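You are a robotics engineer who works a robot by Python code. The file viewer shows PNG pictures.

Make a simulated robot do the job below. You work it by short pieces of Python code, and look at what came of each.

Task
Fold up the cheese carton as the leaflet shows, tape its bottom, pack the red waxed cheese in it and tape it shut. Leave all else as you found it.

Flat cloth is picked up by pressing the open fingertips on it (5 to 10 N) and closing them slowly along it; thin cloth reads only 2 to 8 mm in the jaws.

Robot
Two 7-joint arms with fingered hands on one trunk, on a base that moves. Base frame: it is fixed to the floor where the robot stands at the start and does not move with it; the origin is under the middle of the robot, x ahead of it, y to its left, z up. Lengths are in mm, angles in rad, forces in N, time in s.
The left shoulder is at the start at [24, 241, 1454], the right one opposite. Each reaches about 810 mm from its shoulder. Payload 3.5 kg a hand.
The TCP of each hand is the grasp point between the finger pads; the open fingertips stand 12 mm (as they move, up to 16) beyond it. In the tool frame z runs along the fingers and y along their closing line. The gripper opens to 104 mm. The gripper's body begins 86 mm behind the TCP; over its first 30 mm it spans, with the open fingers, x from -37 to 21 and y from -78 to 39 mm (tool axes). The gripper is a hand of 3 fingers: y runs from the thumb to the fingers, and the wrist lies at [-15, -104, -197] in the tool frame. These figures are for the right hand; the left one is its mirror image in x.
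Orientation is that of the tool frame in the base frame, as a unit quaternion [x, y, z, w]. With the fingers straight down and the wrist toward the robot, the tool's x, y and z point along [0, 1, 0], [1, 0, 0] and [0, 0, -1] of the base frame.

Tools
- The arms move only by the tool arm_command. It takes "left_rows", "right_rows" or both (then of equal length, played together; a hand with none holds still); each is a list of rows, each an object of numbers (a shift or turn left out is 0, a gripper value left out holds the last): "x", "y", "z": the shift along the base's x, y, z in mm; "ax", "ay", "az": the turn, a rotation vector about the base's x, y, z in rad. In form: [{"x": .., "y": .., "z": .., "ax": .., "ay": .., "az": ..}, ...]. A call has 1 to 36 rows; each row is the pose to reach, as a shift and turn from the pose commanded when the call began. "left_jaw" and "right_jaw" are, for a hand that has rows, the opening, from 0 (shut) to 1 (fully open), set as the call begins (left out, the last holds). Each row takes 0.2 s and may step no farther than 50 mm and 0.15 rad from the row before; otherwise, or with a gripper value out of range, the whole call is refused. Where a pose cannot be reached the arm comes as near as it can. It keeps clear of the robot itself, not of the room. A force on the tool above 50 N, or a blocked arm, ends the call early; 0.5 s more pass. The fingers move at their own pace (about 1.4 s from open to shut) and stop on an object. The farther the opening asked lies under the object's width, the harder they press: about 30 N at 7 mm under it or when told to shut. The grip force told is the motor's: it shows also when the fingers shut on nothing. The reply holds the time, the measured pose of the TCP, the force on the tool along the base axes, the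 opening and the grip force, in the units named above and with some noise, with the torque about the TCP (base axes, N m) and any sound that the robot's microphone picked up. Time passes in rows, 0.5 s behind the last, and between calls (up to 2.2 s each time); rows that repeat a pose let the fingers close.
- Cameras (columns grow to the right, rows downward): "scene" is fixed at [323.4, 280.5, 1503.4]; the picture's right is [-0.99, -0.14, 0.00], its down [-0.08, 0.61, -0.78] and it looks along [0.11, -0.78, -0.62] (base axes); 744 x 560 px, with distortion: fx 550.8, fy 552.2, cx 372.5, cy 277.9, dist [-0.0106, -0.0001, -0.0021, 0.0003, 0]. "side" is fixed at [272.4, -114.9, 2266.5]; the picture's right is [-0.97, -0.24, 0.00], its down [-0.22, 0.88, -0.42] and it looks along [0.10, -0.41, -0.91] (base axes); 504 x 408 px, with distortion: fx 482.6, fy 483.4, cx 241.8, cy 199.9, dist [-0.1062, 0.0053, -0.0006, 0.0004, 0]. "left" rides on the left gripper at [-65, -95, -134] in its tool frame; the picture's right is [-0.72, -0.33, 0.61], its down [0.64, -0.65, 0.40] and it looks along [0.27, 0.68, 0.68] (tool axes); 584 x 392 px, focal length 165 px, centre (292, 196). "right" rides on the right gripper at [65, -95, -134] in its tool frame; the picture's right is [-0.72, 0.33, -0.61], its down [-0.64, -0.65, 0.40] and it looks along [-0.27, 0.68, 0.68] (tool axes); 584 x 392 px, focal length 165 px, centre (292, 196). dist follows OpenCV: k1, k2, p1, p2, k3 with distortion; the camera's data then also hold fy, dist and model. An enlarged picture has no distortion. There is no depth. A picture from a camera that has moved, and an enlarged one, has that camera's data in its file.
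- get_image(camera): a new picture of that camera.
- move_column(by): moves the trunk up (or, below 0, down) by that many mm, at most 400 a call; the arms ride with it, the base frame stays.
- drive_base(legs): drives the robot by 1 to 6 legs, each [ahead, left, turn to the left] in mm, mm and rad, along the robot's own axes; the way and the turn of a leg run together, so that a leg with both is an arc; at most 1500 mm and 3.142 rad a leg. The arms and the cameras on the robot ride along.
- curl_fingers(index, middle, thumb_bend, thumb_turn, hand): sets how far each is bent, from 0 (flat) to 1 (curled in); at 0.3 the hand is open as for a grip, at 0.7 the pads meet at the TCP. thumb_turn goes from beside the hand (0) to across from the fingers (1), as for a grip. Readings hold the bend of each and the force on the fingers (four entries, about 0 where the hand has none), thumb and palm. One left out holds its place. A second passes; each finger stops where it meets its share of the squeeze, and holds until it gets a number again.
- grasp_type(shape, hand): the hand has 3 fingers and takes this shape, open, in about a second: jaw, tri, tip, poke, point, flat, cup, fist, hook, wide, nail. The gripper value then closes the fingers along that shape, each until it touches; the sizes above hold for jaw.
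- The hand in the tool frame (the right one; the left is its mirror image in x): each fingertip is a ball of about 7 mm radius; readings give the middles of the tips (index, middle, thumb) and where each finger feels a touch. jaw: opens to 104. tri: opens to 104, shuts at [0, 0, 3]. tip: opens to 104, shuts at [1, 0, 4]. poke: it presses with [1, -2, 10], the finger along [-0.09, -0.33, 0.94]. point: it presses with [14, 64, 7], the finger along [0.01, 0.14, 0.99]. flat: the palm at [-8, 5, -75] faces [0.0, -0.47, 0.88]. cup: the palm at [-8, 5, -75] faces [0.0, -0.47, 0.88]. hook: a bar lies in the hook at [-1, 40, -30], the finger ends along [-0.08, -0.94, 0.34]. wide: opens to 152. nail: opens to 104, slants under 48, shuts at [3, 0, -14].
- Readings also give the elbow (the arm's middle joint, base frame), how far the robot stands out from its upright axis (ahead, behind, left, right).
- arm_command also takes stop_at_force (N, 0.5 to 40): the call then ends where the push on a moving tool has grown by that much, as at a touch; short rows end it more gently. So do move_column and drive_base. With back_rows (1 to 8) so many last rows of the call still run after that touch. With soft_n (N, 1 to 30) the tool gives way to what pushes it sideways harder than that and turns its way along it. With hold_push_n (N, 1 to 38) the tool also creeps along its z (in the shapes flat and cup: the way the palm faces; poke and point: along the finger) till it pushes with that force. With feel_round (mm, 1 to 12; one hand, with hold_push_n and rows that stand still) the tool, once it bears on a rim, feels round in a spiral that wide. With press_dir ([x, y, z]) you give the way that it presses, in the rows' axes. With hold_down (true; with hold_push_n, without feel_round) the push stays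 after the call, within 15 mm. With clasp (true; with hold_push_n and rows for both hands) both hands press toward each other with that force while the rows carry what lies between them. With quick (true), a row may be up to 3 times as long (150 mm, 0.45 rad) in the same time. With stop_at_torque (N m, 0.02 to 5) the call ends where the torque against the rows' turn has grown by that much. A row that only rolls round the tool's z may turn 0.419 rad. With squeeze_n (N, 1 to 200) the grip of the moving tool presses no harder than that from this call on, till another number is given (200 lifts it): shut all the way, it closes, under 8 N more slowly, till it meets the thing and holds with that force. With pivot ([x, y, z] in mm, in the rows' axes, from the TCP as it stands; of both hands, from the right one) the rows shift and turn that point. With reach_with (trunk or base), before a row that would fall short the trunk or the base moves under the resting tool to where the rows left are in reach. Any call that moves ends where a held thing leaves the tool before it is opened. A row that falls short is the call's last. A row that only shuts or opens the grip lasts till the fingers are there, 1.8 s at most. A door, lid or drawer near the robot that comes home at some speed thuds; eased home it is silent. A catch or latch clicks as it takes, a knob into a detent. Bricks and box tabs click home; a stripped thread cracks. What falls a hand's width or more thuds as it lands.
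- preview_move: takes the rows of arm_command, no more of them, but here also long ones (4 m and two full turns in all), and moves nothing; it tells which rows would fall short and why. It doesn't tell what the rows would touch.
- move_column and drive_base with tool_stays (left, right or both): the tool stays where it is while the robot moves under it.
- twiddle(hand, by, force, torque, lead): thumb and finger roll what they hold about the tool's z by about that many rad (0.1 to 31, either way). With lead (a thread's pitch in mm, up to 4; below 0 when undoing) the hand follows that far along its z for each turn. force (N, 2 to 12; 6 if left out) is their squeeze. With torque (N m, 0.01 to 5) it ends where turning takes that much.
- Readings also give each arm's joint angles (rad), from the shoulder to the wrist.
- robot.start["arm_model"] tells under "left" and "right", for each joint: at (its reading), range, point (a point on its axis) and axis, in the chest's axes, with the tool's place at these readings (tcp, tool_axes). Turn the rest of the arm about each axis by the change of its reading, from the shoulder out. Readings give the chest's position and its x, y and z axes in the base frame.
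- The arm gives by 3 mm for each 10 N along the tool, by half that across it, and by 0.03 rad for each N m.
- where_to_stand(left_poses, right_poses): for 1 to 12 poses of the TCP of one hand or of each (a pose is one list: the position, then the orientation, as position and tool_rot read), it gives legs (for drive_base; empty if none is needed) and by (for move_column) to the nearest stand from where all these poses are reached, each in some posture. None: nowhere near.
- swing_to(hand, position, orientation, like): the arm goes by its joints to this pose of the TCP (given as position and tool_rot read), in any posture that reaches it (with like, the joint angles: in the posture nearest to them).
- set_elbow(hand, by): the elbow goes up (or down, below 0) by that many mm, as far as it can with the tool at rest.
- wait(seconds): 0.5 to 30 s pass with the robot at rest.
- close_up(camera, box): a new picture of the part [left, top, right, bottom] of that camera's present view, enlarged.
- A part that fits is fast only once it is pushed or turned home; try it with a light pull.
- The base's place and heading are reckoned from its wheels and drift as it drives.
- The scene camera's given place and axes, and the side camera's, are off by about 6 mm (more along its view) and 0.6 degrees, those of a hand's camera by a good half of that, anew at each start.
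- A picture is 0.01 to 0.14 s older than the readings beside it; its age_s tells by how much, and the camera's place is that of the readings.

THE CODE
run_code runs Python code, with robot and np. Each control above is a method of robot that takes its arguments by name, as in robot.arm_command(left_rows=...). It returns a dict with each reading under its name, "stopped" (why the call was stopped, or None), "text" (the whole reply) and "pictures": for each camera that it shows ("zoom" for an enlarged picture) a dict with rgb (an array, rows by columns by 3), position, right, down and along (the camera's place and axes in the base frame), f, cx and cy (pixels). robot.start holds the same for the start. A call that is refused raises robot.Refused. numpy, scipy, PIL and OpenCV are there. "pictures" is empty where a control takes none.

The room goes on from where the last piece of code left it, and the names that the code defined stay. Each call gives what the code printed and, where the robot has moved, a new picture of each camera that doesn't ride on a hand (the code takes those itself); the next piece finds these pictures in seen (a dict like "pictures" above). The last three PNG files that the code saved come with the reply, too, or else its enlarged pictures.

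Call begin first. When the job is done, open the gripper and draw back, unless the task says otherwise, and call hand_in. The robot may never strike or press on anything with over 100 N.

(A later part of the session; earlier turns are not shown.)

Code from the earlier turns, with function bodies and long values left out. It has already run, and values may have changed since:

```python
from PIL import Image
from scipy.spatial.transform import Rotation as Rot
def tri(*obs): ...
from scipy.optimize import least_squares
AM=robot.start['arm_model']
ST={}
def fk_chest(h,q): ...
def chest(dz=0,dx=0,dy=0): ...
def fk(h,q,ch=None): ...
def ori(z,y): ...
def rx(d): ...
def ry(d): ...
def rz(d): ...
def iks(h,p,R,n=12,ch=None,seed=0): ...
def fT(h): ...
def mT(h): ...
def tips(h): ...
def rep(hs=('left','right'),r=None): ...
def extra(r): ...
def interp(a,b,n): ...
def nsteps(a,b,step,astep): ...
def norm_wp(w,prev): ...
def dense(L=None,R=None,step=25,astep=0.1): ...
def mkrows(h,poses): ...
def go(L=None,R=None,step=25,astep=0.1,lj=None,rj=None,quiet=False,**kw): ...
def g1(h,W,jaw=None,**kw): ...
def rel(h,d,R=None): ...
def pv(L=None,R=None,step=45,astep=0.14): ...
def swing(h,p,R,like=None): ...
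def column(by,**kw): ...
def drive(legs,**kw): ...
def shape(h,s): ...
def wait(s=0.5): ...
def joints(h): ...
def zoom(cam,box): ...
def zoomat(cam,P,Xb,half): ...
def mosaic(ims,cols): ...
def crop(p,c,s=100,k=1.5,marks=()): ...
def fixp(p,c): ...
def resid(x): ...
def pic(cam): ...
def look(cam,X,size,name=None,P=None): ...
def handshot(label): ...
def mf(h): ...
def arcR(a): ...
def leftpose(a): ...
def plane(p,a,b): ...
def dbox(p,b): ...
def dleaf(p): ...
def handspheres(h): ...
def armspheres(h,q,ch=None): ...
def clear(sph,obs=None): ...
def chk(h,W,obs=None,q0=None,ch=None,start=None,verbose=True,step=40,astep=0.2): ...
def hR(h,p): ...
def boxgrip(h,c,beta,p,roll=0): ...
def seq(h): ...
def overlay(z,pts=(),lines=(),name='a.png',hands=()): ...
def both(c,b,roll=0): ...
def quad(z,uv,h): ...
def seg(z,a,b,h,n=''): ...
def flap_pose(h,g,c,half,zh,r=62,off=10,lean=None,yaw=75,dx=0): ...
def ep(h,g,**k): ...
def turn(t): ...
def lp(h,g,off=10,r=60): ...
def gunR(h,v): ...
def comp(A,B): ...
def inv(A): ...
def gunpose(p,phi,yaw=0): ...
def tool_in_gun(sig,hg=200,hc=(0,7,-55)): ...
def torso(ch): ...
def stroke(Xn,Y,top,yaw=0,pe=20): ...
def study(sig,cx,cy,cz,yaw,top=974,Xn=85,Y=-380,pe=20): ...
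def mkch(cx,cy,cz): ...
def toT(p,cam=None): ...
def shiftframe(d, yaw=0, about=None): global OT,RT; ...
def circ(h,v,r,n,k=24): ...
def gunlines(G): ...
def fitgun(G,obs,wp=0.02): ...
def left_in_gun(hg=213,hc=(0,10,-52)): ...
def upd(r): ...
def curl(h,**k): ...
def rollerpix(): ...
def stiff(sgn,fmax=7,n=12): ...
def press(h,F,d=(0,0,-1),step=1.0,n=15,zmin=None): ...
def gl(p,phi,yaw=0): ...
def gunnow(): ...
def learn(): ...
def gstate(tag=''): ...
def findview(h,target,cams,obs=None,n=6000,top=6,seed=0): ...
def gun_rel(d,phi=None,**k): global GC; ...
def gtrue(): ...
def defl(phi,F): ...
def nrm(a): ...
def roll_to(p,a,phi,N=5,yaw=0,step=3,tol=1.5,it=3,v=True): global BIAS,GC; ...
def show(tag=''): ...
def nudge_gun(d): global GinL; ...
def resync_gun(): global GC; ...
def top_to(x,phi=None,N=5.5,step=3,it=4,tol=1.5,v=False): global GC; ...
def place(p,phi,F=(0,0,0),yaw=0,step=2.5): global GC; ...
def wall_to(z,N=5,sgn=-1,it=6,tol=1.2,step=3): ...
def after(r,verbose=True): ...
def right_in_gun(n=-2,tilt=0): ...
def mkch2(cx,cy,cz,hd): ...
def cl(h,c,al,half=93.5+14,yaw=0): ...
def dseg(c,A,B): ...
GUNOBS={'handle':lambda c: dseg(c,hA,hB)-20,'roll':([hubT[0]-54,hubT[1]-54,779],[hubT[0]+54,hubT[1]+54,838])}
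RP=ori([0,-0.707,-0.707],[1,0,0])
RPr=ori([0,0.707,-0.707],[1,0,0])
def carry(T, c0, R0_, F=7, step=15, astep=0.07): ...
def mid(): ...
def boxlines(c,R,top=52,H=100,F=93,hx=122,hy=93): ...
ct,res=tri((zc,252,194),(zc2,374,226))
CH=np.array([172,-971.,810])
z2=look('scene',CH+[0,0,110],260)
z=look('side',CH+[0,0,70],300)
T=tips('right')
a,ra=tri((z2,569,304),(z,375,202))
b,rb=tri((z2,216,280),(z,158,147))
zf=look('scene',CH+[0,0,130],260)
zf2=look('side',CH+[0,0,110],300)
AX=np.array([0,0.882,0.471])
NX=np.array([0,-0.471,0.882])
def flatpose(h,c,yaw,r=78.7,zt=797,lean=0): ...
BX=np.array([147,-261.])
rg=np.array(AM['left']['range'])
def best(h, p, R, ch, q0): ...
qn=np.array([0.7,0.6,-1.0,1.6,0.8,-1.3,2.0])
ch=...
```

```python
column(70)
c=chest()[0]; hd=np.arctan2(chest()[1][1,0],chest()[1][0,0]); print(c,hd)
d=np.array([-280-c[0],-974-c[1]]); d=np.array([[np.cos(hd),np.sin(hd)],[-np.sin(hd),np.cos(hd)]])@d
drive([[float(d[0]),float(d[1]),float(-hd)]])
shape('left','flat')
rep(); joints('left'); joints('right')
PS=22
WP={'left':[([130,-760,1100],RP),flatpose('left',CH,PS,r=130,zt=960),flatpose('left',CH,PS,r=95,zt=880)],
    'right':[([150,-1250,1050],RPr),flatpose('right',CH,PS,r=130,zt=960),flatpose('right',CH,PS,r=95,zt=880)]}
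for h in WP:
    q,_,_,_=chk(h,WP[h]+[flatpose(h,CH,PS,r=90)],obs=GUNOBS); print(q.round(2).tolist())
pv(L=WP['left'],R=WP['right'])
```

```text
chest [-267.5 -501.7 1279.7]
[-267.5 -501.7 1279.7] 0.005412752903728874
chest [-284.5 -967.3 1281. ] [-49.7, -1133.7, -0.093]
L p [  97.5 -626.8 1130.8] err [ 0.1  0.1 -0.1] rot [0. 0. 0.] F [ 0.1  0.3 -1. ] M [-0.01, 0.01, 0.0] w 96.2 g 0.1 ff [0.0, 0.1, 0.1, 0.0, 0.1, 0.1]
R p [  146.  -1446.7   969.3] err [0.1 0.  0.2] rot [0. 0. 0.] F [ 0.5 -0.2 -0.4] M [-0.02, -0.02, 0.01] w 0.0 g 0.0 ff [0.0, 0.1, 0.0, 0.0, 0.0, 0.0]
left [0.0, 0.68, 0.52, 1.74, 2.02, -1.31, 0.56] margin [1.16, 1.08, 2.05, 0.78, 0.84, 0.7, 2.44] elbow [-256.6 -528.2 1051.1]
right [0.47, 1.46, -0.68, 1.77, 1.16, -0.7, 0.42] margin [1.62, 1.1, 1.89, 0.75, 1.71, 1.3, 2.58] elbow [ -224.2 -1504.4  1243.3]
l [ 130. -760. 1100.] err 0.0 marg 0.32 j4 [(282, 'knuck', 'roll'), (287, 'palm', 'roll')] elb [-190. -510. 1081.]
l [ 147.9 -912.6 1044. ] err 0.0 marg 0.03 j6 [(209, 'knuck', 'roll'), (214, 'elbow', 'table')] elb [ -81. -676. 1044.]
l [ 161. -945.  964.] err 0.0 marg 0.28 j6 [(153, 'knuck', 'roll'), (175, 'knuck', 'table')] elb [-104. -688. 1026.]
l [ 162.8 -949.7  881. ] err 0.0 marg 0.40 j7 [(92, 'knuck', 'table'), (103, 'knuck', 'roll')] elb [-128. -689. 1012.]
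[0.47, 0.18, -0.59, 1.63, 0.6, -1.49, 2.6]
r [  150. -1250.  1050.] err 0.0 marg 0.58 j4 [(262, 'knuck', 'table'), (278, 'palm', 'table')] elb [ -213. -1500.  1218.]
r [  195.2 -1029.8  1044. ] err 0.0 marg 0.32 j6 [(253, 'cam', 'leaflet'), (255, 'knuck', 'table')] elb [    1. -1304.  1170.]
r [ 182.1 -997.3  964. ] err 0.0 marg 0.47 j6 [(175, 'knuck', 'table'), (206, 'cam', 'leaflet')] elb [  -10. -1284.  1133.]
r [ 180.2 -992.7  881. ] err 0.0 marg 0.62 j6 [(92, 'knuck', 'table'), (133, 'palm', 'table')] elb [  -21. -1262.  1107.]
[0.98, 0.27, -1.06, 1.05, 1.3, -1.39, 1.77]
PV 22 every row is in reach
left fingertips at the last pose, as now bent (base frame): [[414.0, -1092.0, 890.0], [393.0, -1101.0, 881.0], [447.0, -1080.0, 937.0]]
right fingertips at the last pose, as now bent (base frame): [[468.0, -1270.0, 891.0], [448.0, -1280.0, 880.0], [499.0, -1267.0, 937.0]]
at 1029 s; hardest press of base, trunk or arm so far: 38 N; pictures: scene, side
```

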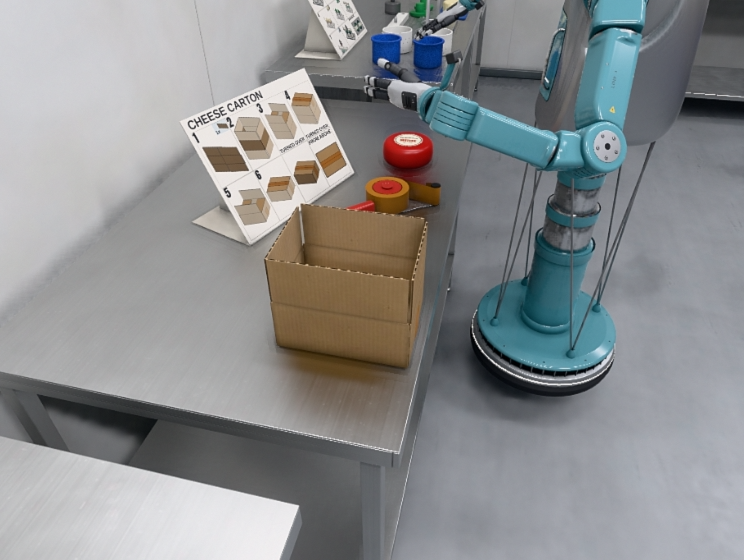

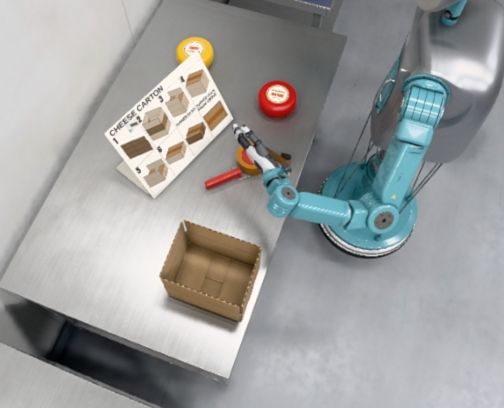

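```python
WP={'left':[([130,-780,1050],RP),flatpose('left',CH,PS,r=130,zt=900),flatpose('left',CH,PS,r=98,zt=860)],
    'right':[([150,-1220,1020],RPr),flatpose('right',CH,PS,r=130,zt=900),flatpose('right',CH,PS,r=98,zt=860)]}
go(L=WP['left'],R=WP['right'],step=25,astep=0.09)
joints('left'); joints('right')
z2=look('scene',CH+[0,0,70],300); overlay(z2,hands=['right','left'],name='a.png')
z=look('side',CH+[0,0,50],340); overlay(z,hands=['right','left'],name='b.png')
zr=look('right',CH+[0,0,30],300); overlay(zr,hands=['right','left'],pts=[ct],name='c.png')
```

```text
L p [ 158.4 -940.2  943.9] err [-1.4  2.1 -0.1] rot [-0.   0.2 -0.1] F [ 0.2 -0.4  0.7] M [0.04, 0.01, -0.01] w 96.2 g 0.0 ff [0.0, 0.0, 0.0, 0.0, 0.0, 0.1]
R p [  184.  -1001.2   940.8] err [ 0.8 -1.1 -3.2] rot [ 0.  -0.1  0.2] F [ 0.2 -0.3  0.2] M [0.01, -0.01, 0.0] w 0.0 g 0.0 ff [0.1, 0.0, 0.1, 0.1, 0.1, 0.0]
left [0.53, 0.2, -0.56, 1.8, 0.67, -1.67, 2.69] margin [1.69, 0.61, 2.01, 0.72, 2.2, 0.33, 0.31] elbow [-112.2 -680.7 1019.3]
right [1.02, 0.31, -0.96, 1.19, 1.29, -1.54, 1.86] margin [1.94, 0.71, 1.61, 1.16, 1.57, 0.47, 1.14] elbow [  -17.5 -1276.8  1118.9]
at 1037 s; hardest press of base, trunk or arm so far: 38 N; pictures: scene, side, a.png, b.png, c.png
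```

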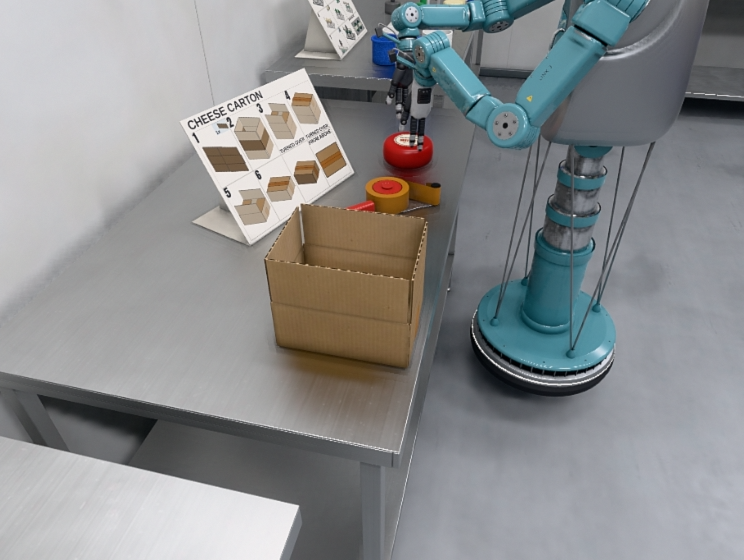

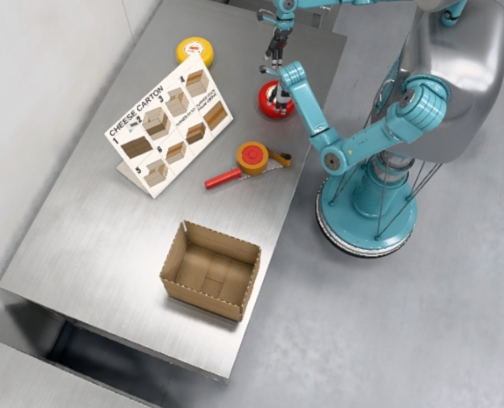

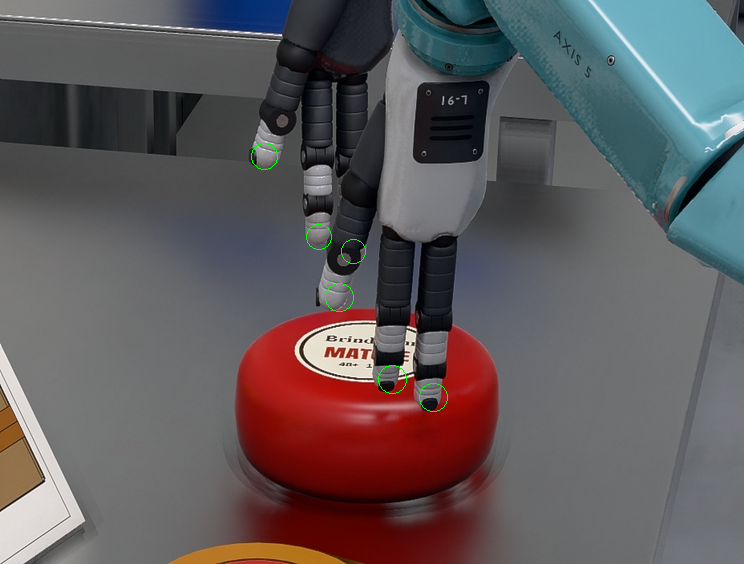

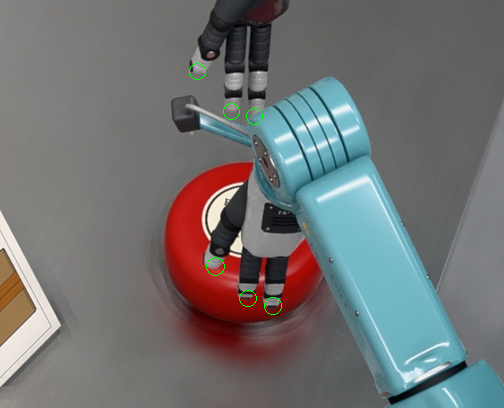

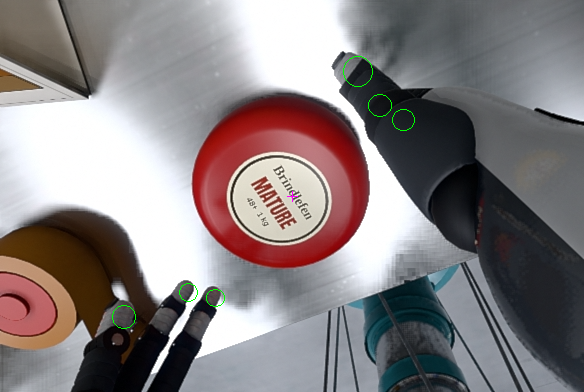

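```python
go(L=[flatpose('left',CH,PS,r=93,zt=797)],R=[flatpose('right',CH,PS,r=93,zt=799)],step=6,stop_at_force=5)
for r_ in [87,83,81,79,77,75,73]:
    go(L=[flatpose('left',CH,PS,r=r_,zt=797)],R=[flatpose('right',CH,PS,r=r_,zt=799)],step=2.5,quiet=True); wait(.5)
    print(r_,mf('left'),mf('right'),ST['left_finger forces'],ST['right_finger forces'])
    if mf('left')[1]>5 and mf('right')[1]<-5: break
print(tips('left'),tips('right'),ST['left_touch'],ST['right_touch'],ST['left_bend'])
z2=look('scene',CH+[0,0,40],260); overlay(z2,hands=['right','left'],name='a.png')
zr=look('right',CH+[0,0,30],300,'b.png'); zl=look('left',CH+[0,0,30],300,'c.png')
```

```text
L p [ 158.6 -945.7  880.8] err [-3.2  1.2 -0.2] rot [-0.   0.1  0.2] F [-0.2  1.2 -0.7] M [-0.0, 0.01, 0.02] w 96.2 g 0.0 ff [0.0, 0.0, 0.1, 0.0, 0.0, 0.1]
R p [ 181.9 -995.6  883.7] err [ 0.6 -0.1  0.7] rot [ 0.1 -0.1  0.2] F [-0.3  0.4 -1. ] M [-0.0, 0.01, 0.04] w 0.0 g 0.1 ff [0.1, 0.0, 0.0, 0.0, 0.1, 0.0]
87 [-0.2  0.1 -0.6] [-0.4  0.2  0.2] [0.0, 0.0, 0.1, 0.0, 0.1, 0.0] [0.1, 0.1, 0.0, 0.0, 0.0, 0.0]
83 [0.  0.2 0.3] [ 0.2 -0.1 -0.4] [0.1, 0.1, 0.1, 0.1, 0.0, 0.0] [0.0, 0.0, 0.0, 0.0, 0.1, 0.1]
81 [-1.1  1.  -0. ] [ 0.2 -0.2  0. ] [1.2, 0.2, 0.0, 0.0, 0.0, 0.0] [0.1, 0.0, 0.1, 0.0, 0.0, 0.0]
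79 [-1.   2.2 -1.3] [-0.2 -0.1  0.1] [0.7, 1.9, 0.0, 0.0, 0.1, 0.0] [0.0, 0.0, 0.1, 0.1, 0.1, 0.0]
77 [-0.8  2.4 -0.2] [ 0.4 -0.3  0.1] [2.1, 0.6, 0.0, 0.0, 0.0, 0.0] [0.0, 0.0, 0.0, 0.0, 0.0, 0.0]
75 [-1.8  4.2 -0. ] [ 0.5 -1.4  0.3] [4.0, 0.1, 0.1, 0.0, 0.0, 0.1] [0.9, 0.0, 0.0, 0.0, 0.0, 0.0]
73 [-0.9  3.1 -0.4] [ 1.4 -1.1  0.7] [2.3, 1.3, 0.0, 0.0, 0.0, 0.0] [1.1, 0.3, 0.0, 0.0, 0.1, 0.0]
[[ 152.1 -895.1  808.4]
 [ 129.9 -905.   797.8]
 [ 178.  -886.9  854.5]] [[  211.2 -1036.7   810.1]
 [  189.8 -1045.2   800.8]
 [  238.3 -1026.4   856.8]] [[-10.7, 93.8, -21.2], [8.9, 103.1, -17.5], None] [[9.9, 94.4, -19.9], None, None] [0.0, 0.0, 0.7, 0.0]
at 1049 s; hardest press of base, trunk or arm so far: 38 N; pictures: scene, side, a.png, b.png, c.png
```

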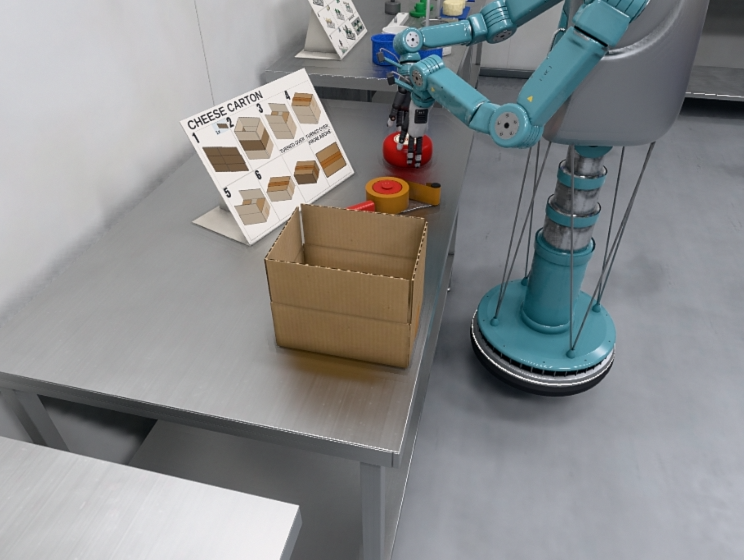

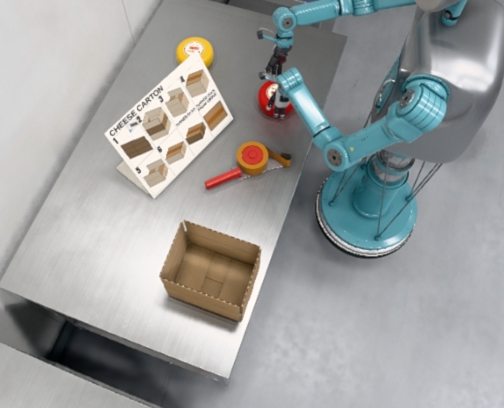

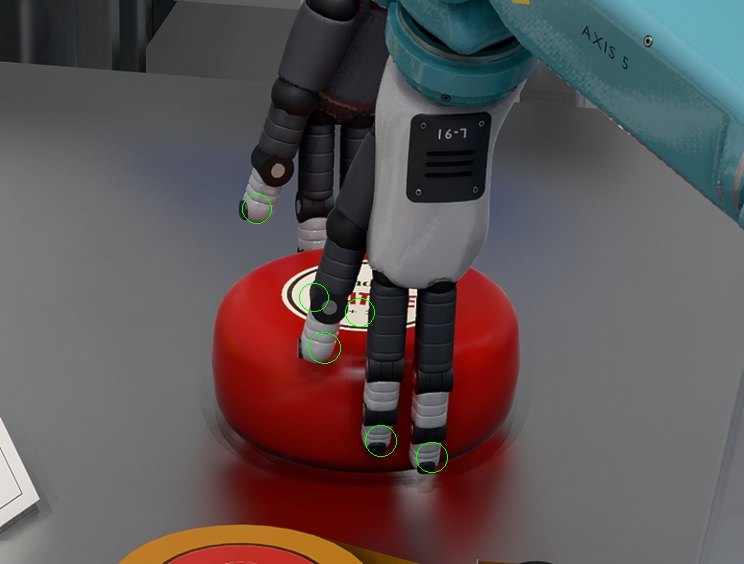

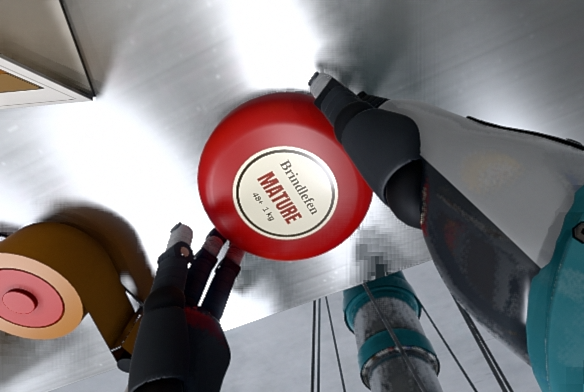

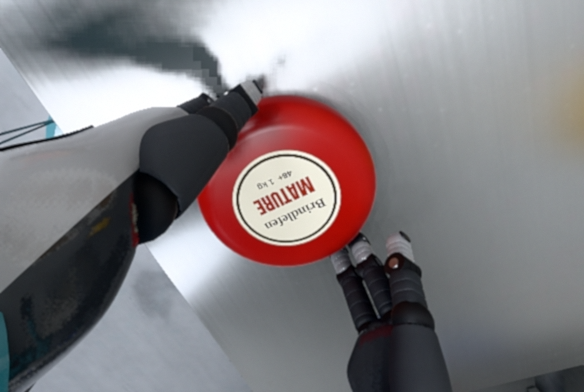

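```python
u=rz(PS).apply([0,1,0])
for r_ in [71,69,67,65,63,61,59]:
    go(L=[flatpose('left',CH,PS,r=r_,zt=797)],R=[flatpose('right',CH,PS,r=r_,zt=798)],step=2.5,quiet=True); wait(.5)
    f=(mf('left')-mf('right'))@u/2
    print(r_,'%.1f'%f,mf('left'),mf('right'),ST['left_finger forces'],ST['right_finger forces'])
    if f>14: break
RCL=r_
print(tips('left'),tips('right'),ST['left_touch'],ST['right_touch'],ST['left_fingertips'],ST['right_fingertips']); rep()
```

```text
71 4.1 [-2.6  4.5  1.4] [ 1.4 -2.7  0.1] [3.8, 2.2, 0.0, 0.0, 0.0, 0.1] [2.3, 0.9, 0.0, 0.0, 0.0, 0.1]
69 6.7 [-3.   7.4 -0.1] [ 2.5 -4.8 -0.4] [4.9, 3.5, 0.0, 0.0, 0.1, 0.0] [4.4, 1.3, 0.0, 0.2, 0.0, 0.0]
67 8.2 [-3.4  8.9  0.4] [ 2.9 -6.1  1.1] [5.9, 4.0, 0.0, 0.0, 0.1, 0.0] [5.0, 1.5, 0.0, 0.0, 0.1, 0.0]
65 9.5 [-4.3 10.1  1.3] [ 4.2 -7.1 -1. ] [7.1, 4.5, 0.0, 0.0, 0.0, 0.0] [6.7, 2.4, 0.0, 0.0, 0.0, 0.0]
63 11.7 [-5.5 11.6  2. ] [ 5.  -9.4 -1. ] [8.7, 5.2, 0.0, 0.0, 0.0, 0.0] [7.7, 3.2, 0.0, 0.0, 0.0, 0.1]
61 14.2 [-6.7 13.7  2.6] [  5.4 -12.   -2. ] [9.3, 6.4, 0.1, 0.1, 0.0, 0.0] [10.0, 3.6, 0.0, 0.0, 0.0, 0.0]
[[ 155.2 -898.   805.6]
 [ 132.9 -906.1  795.6]
 [ 181.1 -889.1  852. ]] [[  212.8 -1036.2   811.1]
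 [  191.3 -1044.9   800.9]
 [  238.9 -1024.1   857.5]] [[-11.2, 94.7, -21.4], [10.4, 103.2, -17.7], None] [[9.8, 95.0, -21.7], [-10.1, 103.7, -16.3], None] [[-12.6, 96.9, -24.5], [11.0, 106.1, -20.3], [-39.8, 56.1, -47.0]] [[12.3, 97.2, -25.9], [-10.9, 106.0, -20.9], [41.1, 56.4, -48.0]]
L p [ 171.  -968.1  876.2] err [-2.7  8.4 -4.8] rot [2.5 1.3 0.5] F [-7.1 14.3  3.2] M [1.21, 0.59, 0.1] w 0.1 g 0.1 ff [9.3, 6.4, 0.1, 0.1, 0.0, 0.0]
R p [ 174.7 -974.6  882. ] err [ 5.3 -8.8  0. ] rot [-2.  -0.8 -0.1] F [  7.  -12.3  -2.9] M [-0.75, -0.32, -0.06] w 96.0 g 0.0 ff [10.0, 3.6, 0.0, 0.0, 0.0, 0.0]
at 1056 s; hardest press of base, trunk or arm so far: 38 N; pictures: scene, side
```

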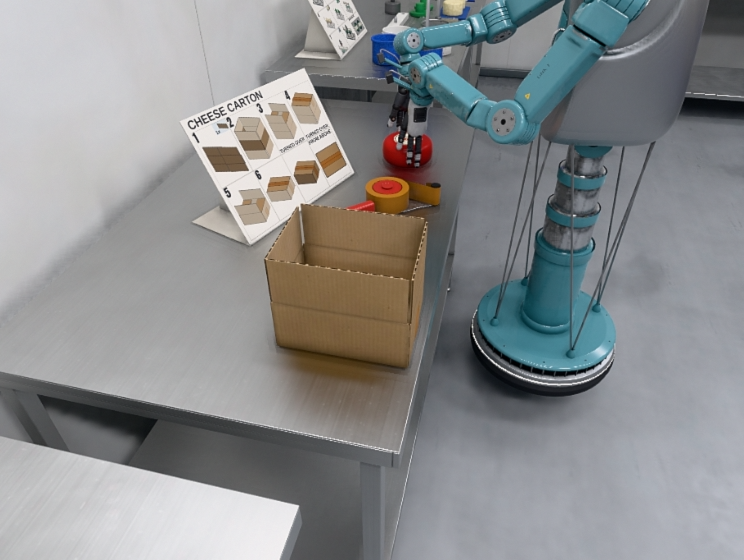

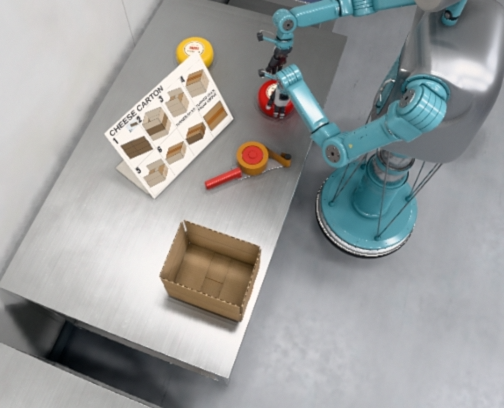

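```python
RCL=58
def chs(c,dz,psi=None,r=None):
    psi=PS if psi is None else psi; r=RCL if r is None else r
    return dict(L=[flatpose('left',c,psi,r=r,zt=799+dz)],R=[flatpose('right',c,psi,r=r,zt=797+dz)])
def st():
    wait(.6); print('F',mf('left'),mf('right'),ST['left_finger forces'][:2],ST['right_finger forces'][:2],'touch',ST['left_touch'][:2],ST['right_touch'][:2],'z',tips('left')[1][2].round(1),tips('right')[1][2].round(1))
go(**chs(CH,0),step=2,quiet=True); st()
go(**chs(CH,18),step=2.5,quiet=True); st()
za=look('scene',CH+[0,0,40],260,'a.png')
wait(3); st()
zb=look('scene',CH+[0,0,40],260,'b.png')
```

```text
FAR right [  4.8 -11.6  -1.4]
F [-7.7 17.4 -1.2] [  6.7 -15.2   0.5] [11.2, 8.2] [12.3, 4.5] touch [[-10.9, 95.0, -21.9], [9.5, 103.5, -16.1]] [[10.8, 94.1, -21.5], [-10.0, 103.7, -15.0]] z 795.1 798.0
  FAR left [-4.  11.3 -7.7]
  FAR right [  6.  -11.8  -3.5]
F [-7.5 17.6 -5. ] [  7.4 -17.7  -4.8] [11.8, 8.2] [14.2, 5.1] touch [[-10.4, 93.3, -20.8], [9.2, 103.7, -16.1]] [[10.4, 95.3, -22.1], [-11.8, 102.4, -14.3]] z 812.8 814.2
F [-8.  18.  -5.2] [  8.1 -18.7  -4.4] [12.4, 8.0] [14.4, 5.6] touch [[-10.7, 94.0, -21.2], [9.3, 102.9, -16.0]] [[11.6, 94.2, -21.2], [-10.1, 103.0, -14.1]] z 812.6 815.1
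at 1064 s; hardest press of base, trunk or arm so far: 38 N; pictures: scene, side, a.png, b.png
```

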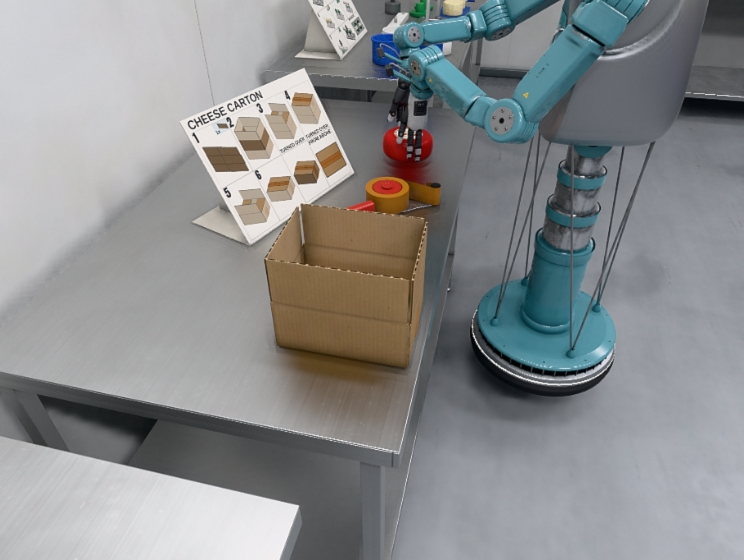

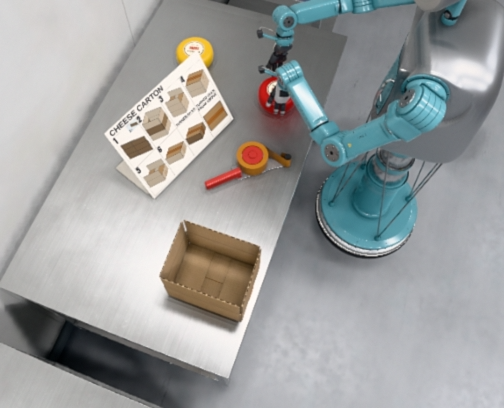

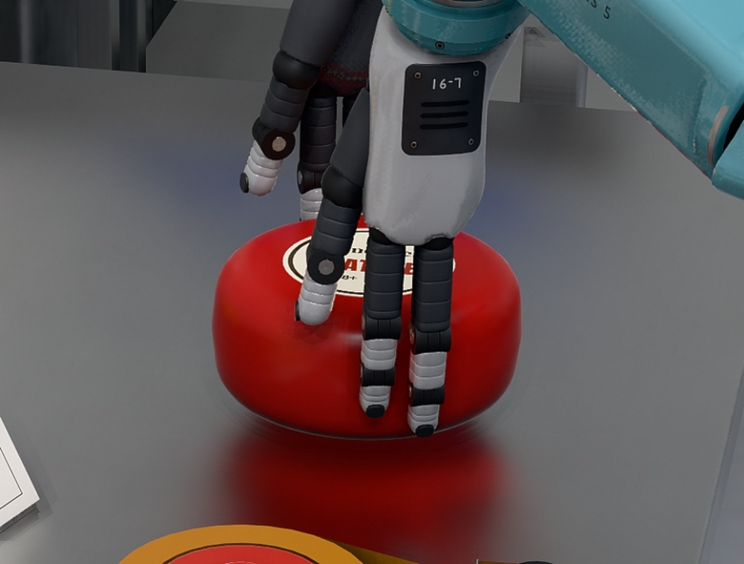

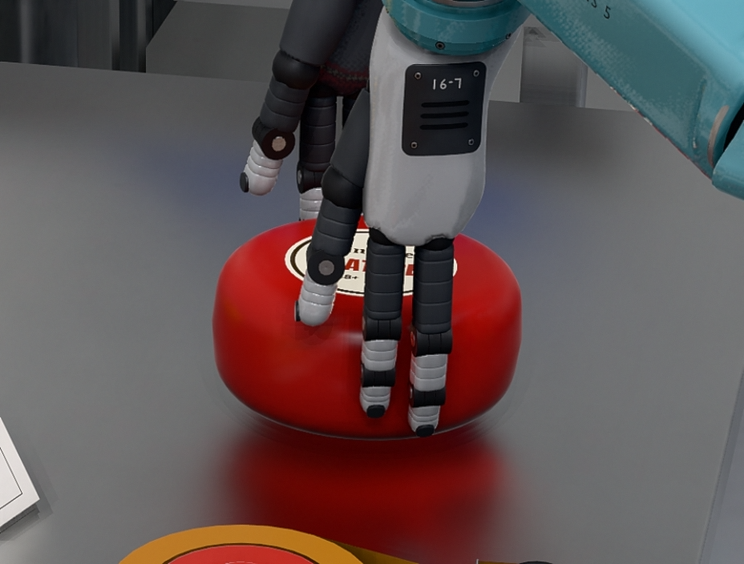

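```python
def label(z):
    im=z['rgb'].astype(int); red=(im[...,0]>90)&(im[...,0]>2.2*im[...,1])&(im[...,0]>2.2*im[...,2])
    return red
wait(6); st()
zc_=look('scene',CH+[0,0,40],260,'c.png')
A=np.stack([label(za),label(zb),label(zc_)],-1).astype(np.uint8)*255
Image.fromarray(A[150:520,150:600]).resize((900,740)).save('b.png')
```

```text
F [-8.  17.6 -5.3] [  8.  -17.6  -4.2] [10.9, 7.8] [14.6, 3.5] touch [[-11.3, 93.8, -21.1], [9.0, 104.1, -15.2]] [[9.8, 94.9, -21.3], [-10.7, 104.2, -15.9]] z 813.2 815.3
at 1071 s; hardest press of base, trunk or arm so far: 38 N; pictures: scene, side, c.png, b.png
```

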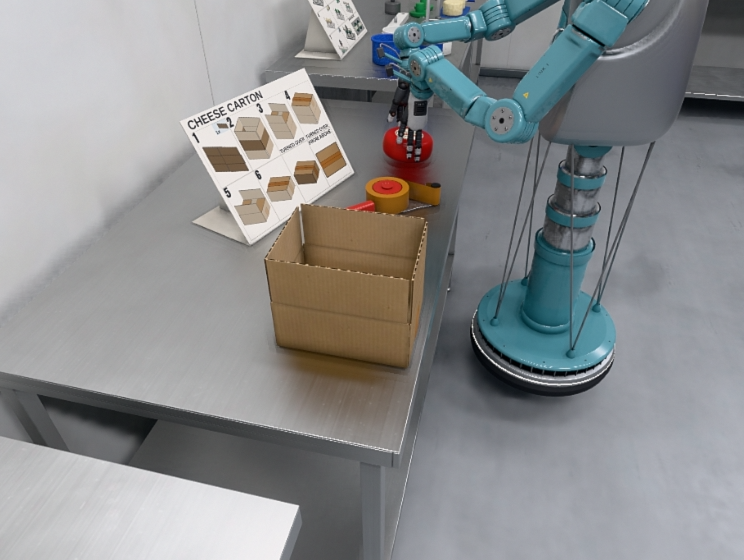

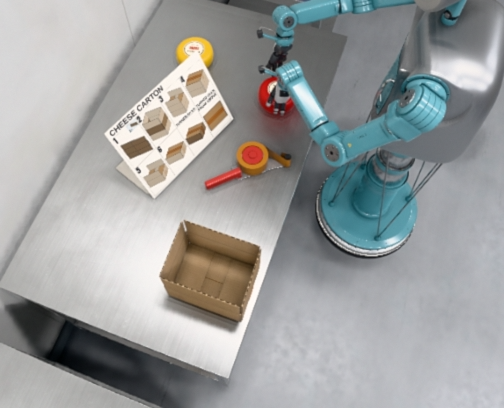

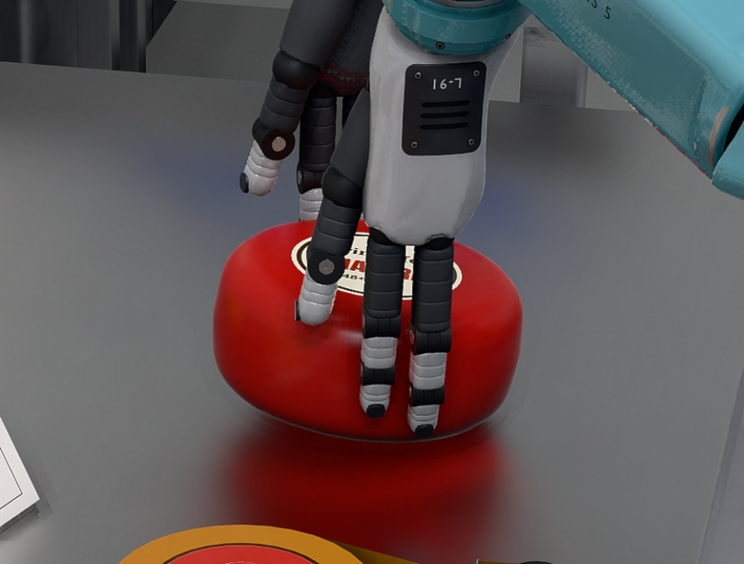

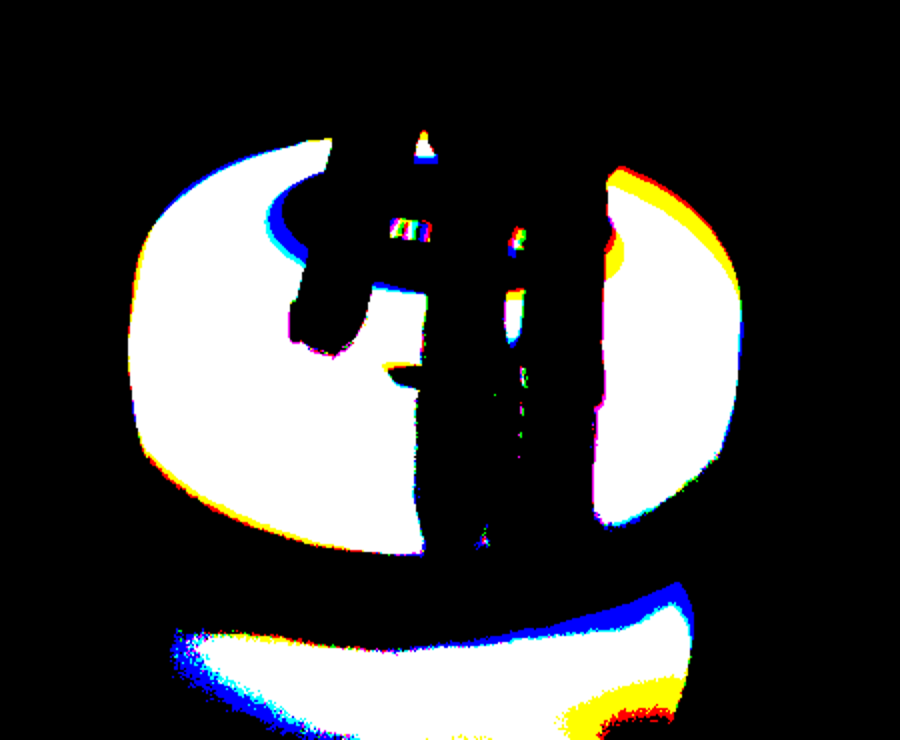

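```python
go(**chs(CH,2),step=2.5,quiet=True); st()
go(**chs(CH,1,r=70),step=2,quiet=True); st()
go(**chs(CH,0,r=82),step=2,quiet=True); st()
go(**chs(CH,7,r=82),step=3,quiet=True)
for r_ in [74,68,62,58]:
    go(**chs(CH,7+(74-r_)*0.2,r=r_),step=2,quiet=True); st()
za=look('scene',CH+[0,0,40],260,'a.png')
```

```text
FAR left [-3.3 11.1 -5.8]
  FAR right [  6.8 -13.3  -2.9]
F [-7.5 18.6 -2.7] [  7.7 -16.9  -1.5] [11.7, 8.9] [15.6, 3.0] touch [[-10.8, 94.2, -19.8], [9.6, 102.6, -14.6]] [[11.2, 93.5, -20.7], [-9.8, 103.7, -14.8]] z 799.1 800.7
F [-4.3  7.6 -1.2] [ 5.1 -9.  -0.8] [5.8, 3.0] [9.1, 0.0] touch [[-11.2, 92.1, -18.4], [9.1, 102.3, -14.2]] [[10.0, 91.5, -19.2], None] z 798.2 797.9
Traceback (most recent call last):
  File "code144", line 3, in <module>
    go(**chs(CH,0,r=82),step=2,quiet=True); st()
                                            ~~^^
  File "code142", line 6, in st
    wait(.6); print('F',mf('left'),mf('right'),ST['left_finger forces'][:2],ST['right_finger forces'][:2],'touch',ST['left_touch'][:2],ST['right_touch'][:2],'z',tips('left')[1][2].round(1),tips('right')[1][2].round(1))
                                                                                                                  ~~^^^^^^^^^^^^^^
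KeyError: 'left_touch'
at 1078 s; hardest press of base, trunk or arm so far: 38 N; pictures: scene, side
```

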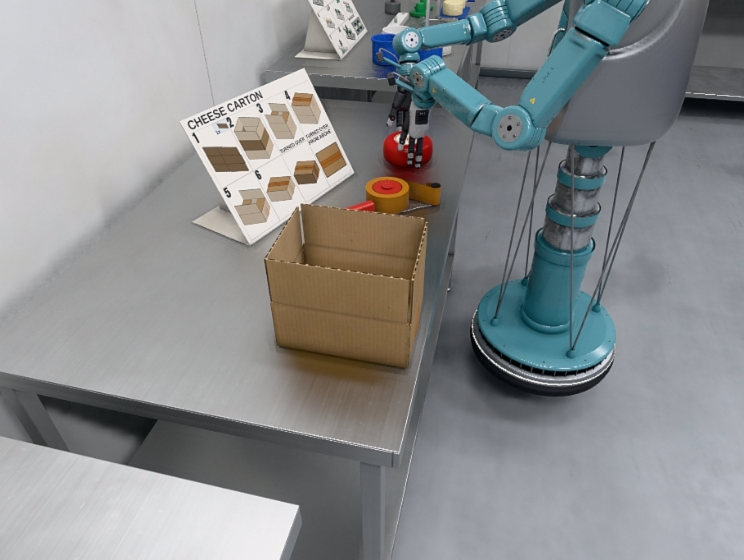

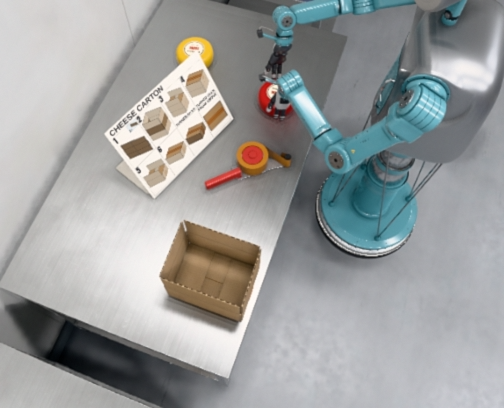

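```python
TOE={'left':1.0,'right':3.0}
def flatpose2(h,c,yaw,r,zt):
    p,R=flatpose(h,c,yaw,r=r,zt=zt); s=1 if h=='left' else -1
    k=np.array([c[0],c[1],zt])+rz(yaw).apply([0,s*r,0]); Q=rz(s*TOE[h])
    return (k+Q.apply(p-k),Q*R)
def chs(c,dz,psi=None,r=None):
    psi=PS if psi is None else psi; r=RCL if r is None else r
    return dict(L=[flatpose2('left',c,psi,r,799+dz)],R=[flatpose2('right',c,psi,r,797+dz)])
def st():
    wait(.6); print('F',mf('left'),mf('right'),ST['left_finger forces'][:2],ST['right_finger forces'][:2],'z',tips('left')[1][2].round(1),tips('right')[1][2].round(1))
go(**chs(CH,5,r=82),step=3,quiet=True); st()
for r_ in [74,68,62,57]:
    go(**chs(CH,5+(74-r_)*0.25,r=r_),step=2,quiet=True); st()
za=look('scene',CH+[0,0,40],260,'a.png')
```

```text
F [-0.1 -0.1 -0.4] [-0.2 -0.5  0.3] [0.0, 0.0] [0.0, 0.0] z 802.2 801.9
F [-0.9  1.2 -0.1] [ 0.4 -1.6  0.2] [0.7, 0.9] [0.1, 1.2] z 802.8 802.5
F [-2.1  5.3 -2.2] [ 1.8 -4.9 -0.9] [3.5, 2.6] [3.1, 1.1] z 803.8 803.2
F [-4.  10.4 -3. ] [  4.2 -10.2  -0.8] [5.8, 6.3] [5.2, 7.2] z 805.2 805.4
  FAR right [  5.4 -11.3  -1.9]
F [-5.8 16.1 -3.7] [  6.5 -16.7  -4.7] [7.8, 10.3] [8.8, 9.9] z 805.4 807.0
at 1087 s; hardest press of base, trunk or arm so far: 38 N; pictures: scene, side, a.png
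```

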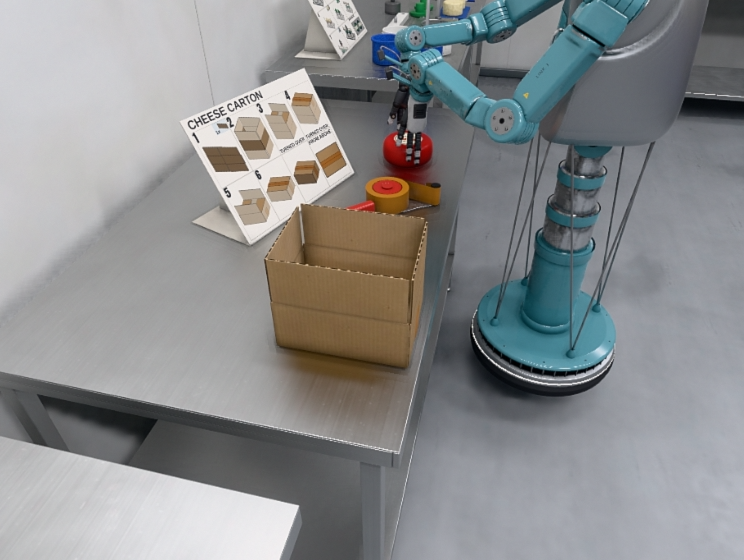

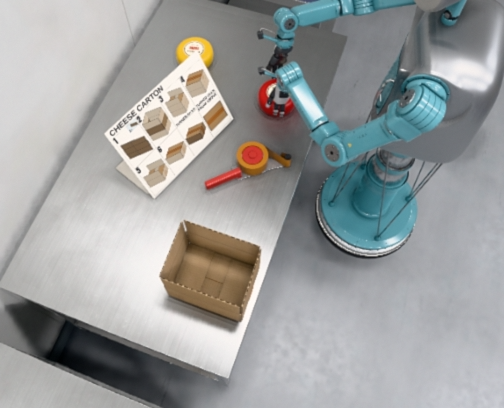

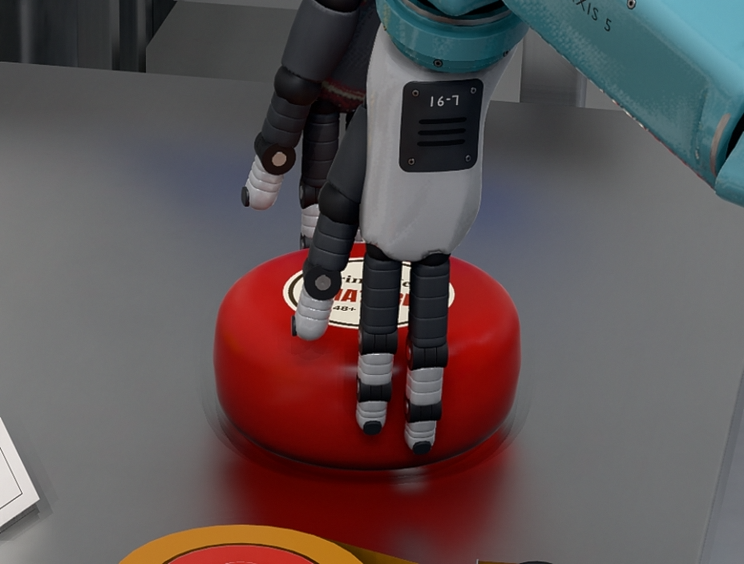

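```python
RCL=55; DZ0=9.5
go(**chs(CH,DZ0+15),step=2.5,quiet=True); st()
za=look('scene',CH+[0,0,40],260,'a.png')
wait(8); st()
zb=look('scene',CH+[0,0,40],260,'c.png')
A=np.stack([label(za),label(zb),label(zb)],-1).astype(np.uint8)*255
Image.fromarray(A[150:520,150:600]).resize((900,740)).save('b.png')
```

```text
FAR left [-2.8 12.4 -6.9]
  FAR right [  6.2 -13.2  -3. ]
F [-8.2 20.7 -4.7] [  8.2 -20.7  -4.8] [11.0, 11.6] [11.5, 11.2] z 821.3 823.8
F [-8.3 20.5 -5.3] [  8.2 -20.9  -4.6] [9.1, 13.3] [10.6, 12.1] z 820.0 823.2
at 1098 s; hardest press of base, trunk or arm so far: 38 N; pictures: scene, side, a.png, c.png, b.png
```

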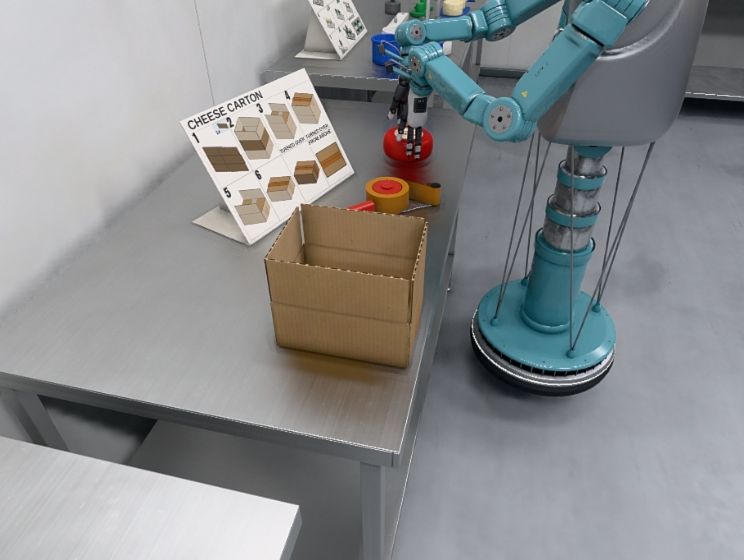

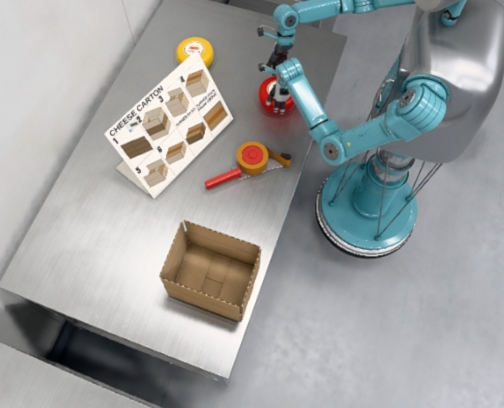

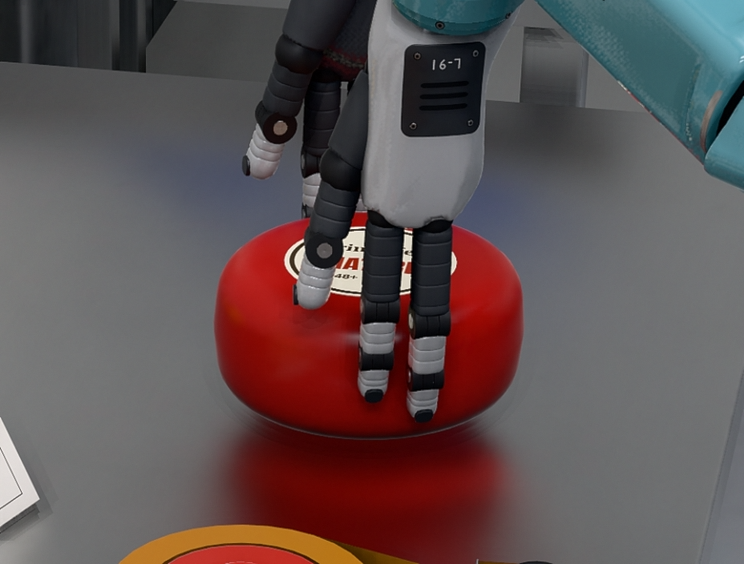

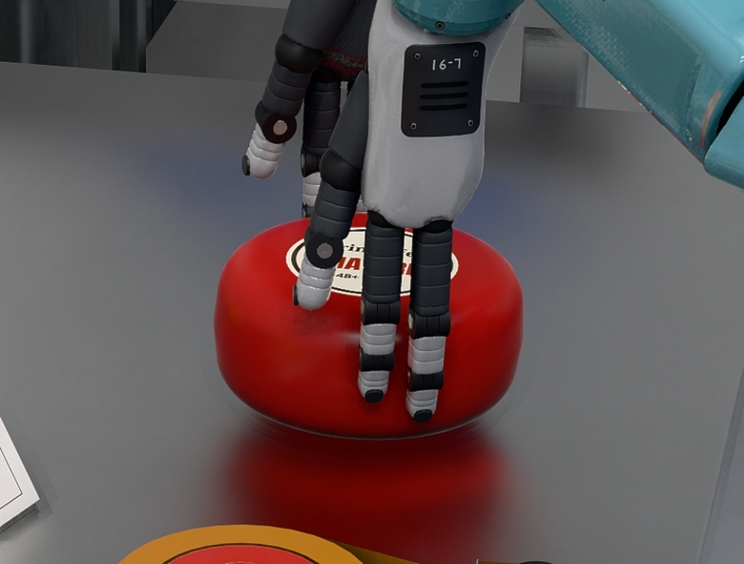

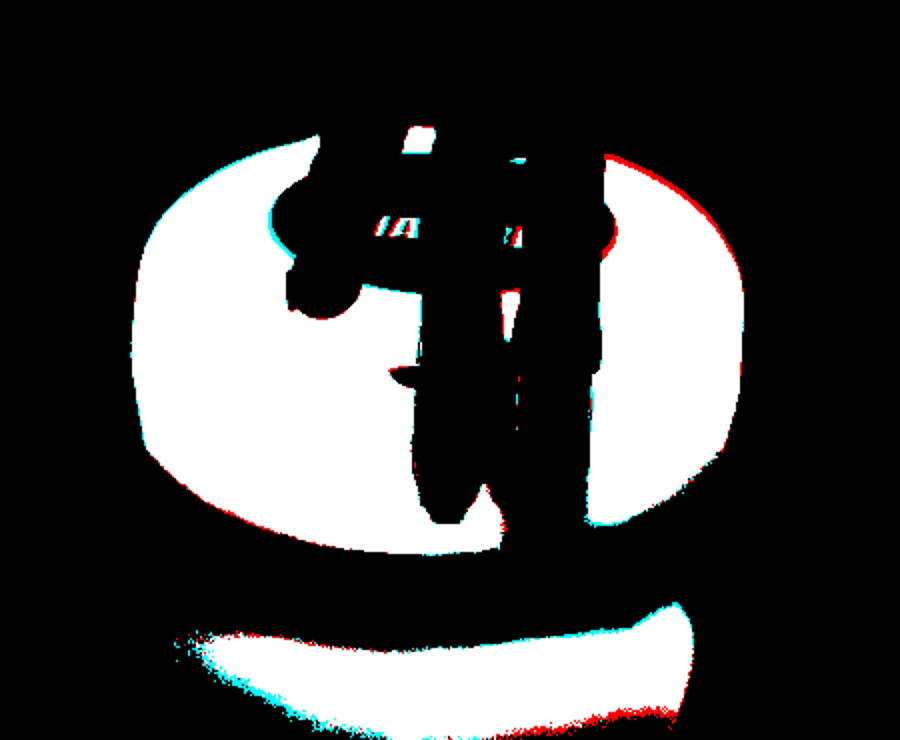

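```python
def st2():
    print('F',fT('left'),fT('right'),ST['left_finger forces'][:2],ST['right_finger forces'][:2],'c',cheese_c())
def cheese_c(): return (tips('left')[:2].mean(0)+tips('right')[:2].mean(0))/2
r=column(10); print(r['stopped']); st2()
r=drive([[0,15,0]]); print(r['stopped']); st2()
```

```text
chest [-286.  -967.6 1290.4]
None
F [-9.4 21.  -5.9] [  9.1 -21.4  -4.3] [10.1, 13.0] [11.8, 11.5] c [ 173.2 -971.1  836. ]
chest [-285.9 -952.7 1289.9] [-48.8, -1120.4, -0.098]
None
F [-8.  20.6 -5.8] [  8.9 -21.6  -5.4] [9.8, 13.6] [11.1, 12.3] c [ 172.7 -957.9  836.5]
at 1101 s; hardest press of base, trunk or arm so far: 38 N; pictures: scene, side
```

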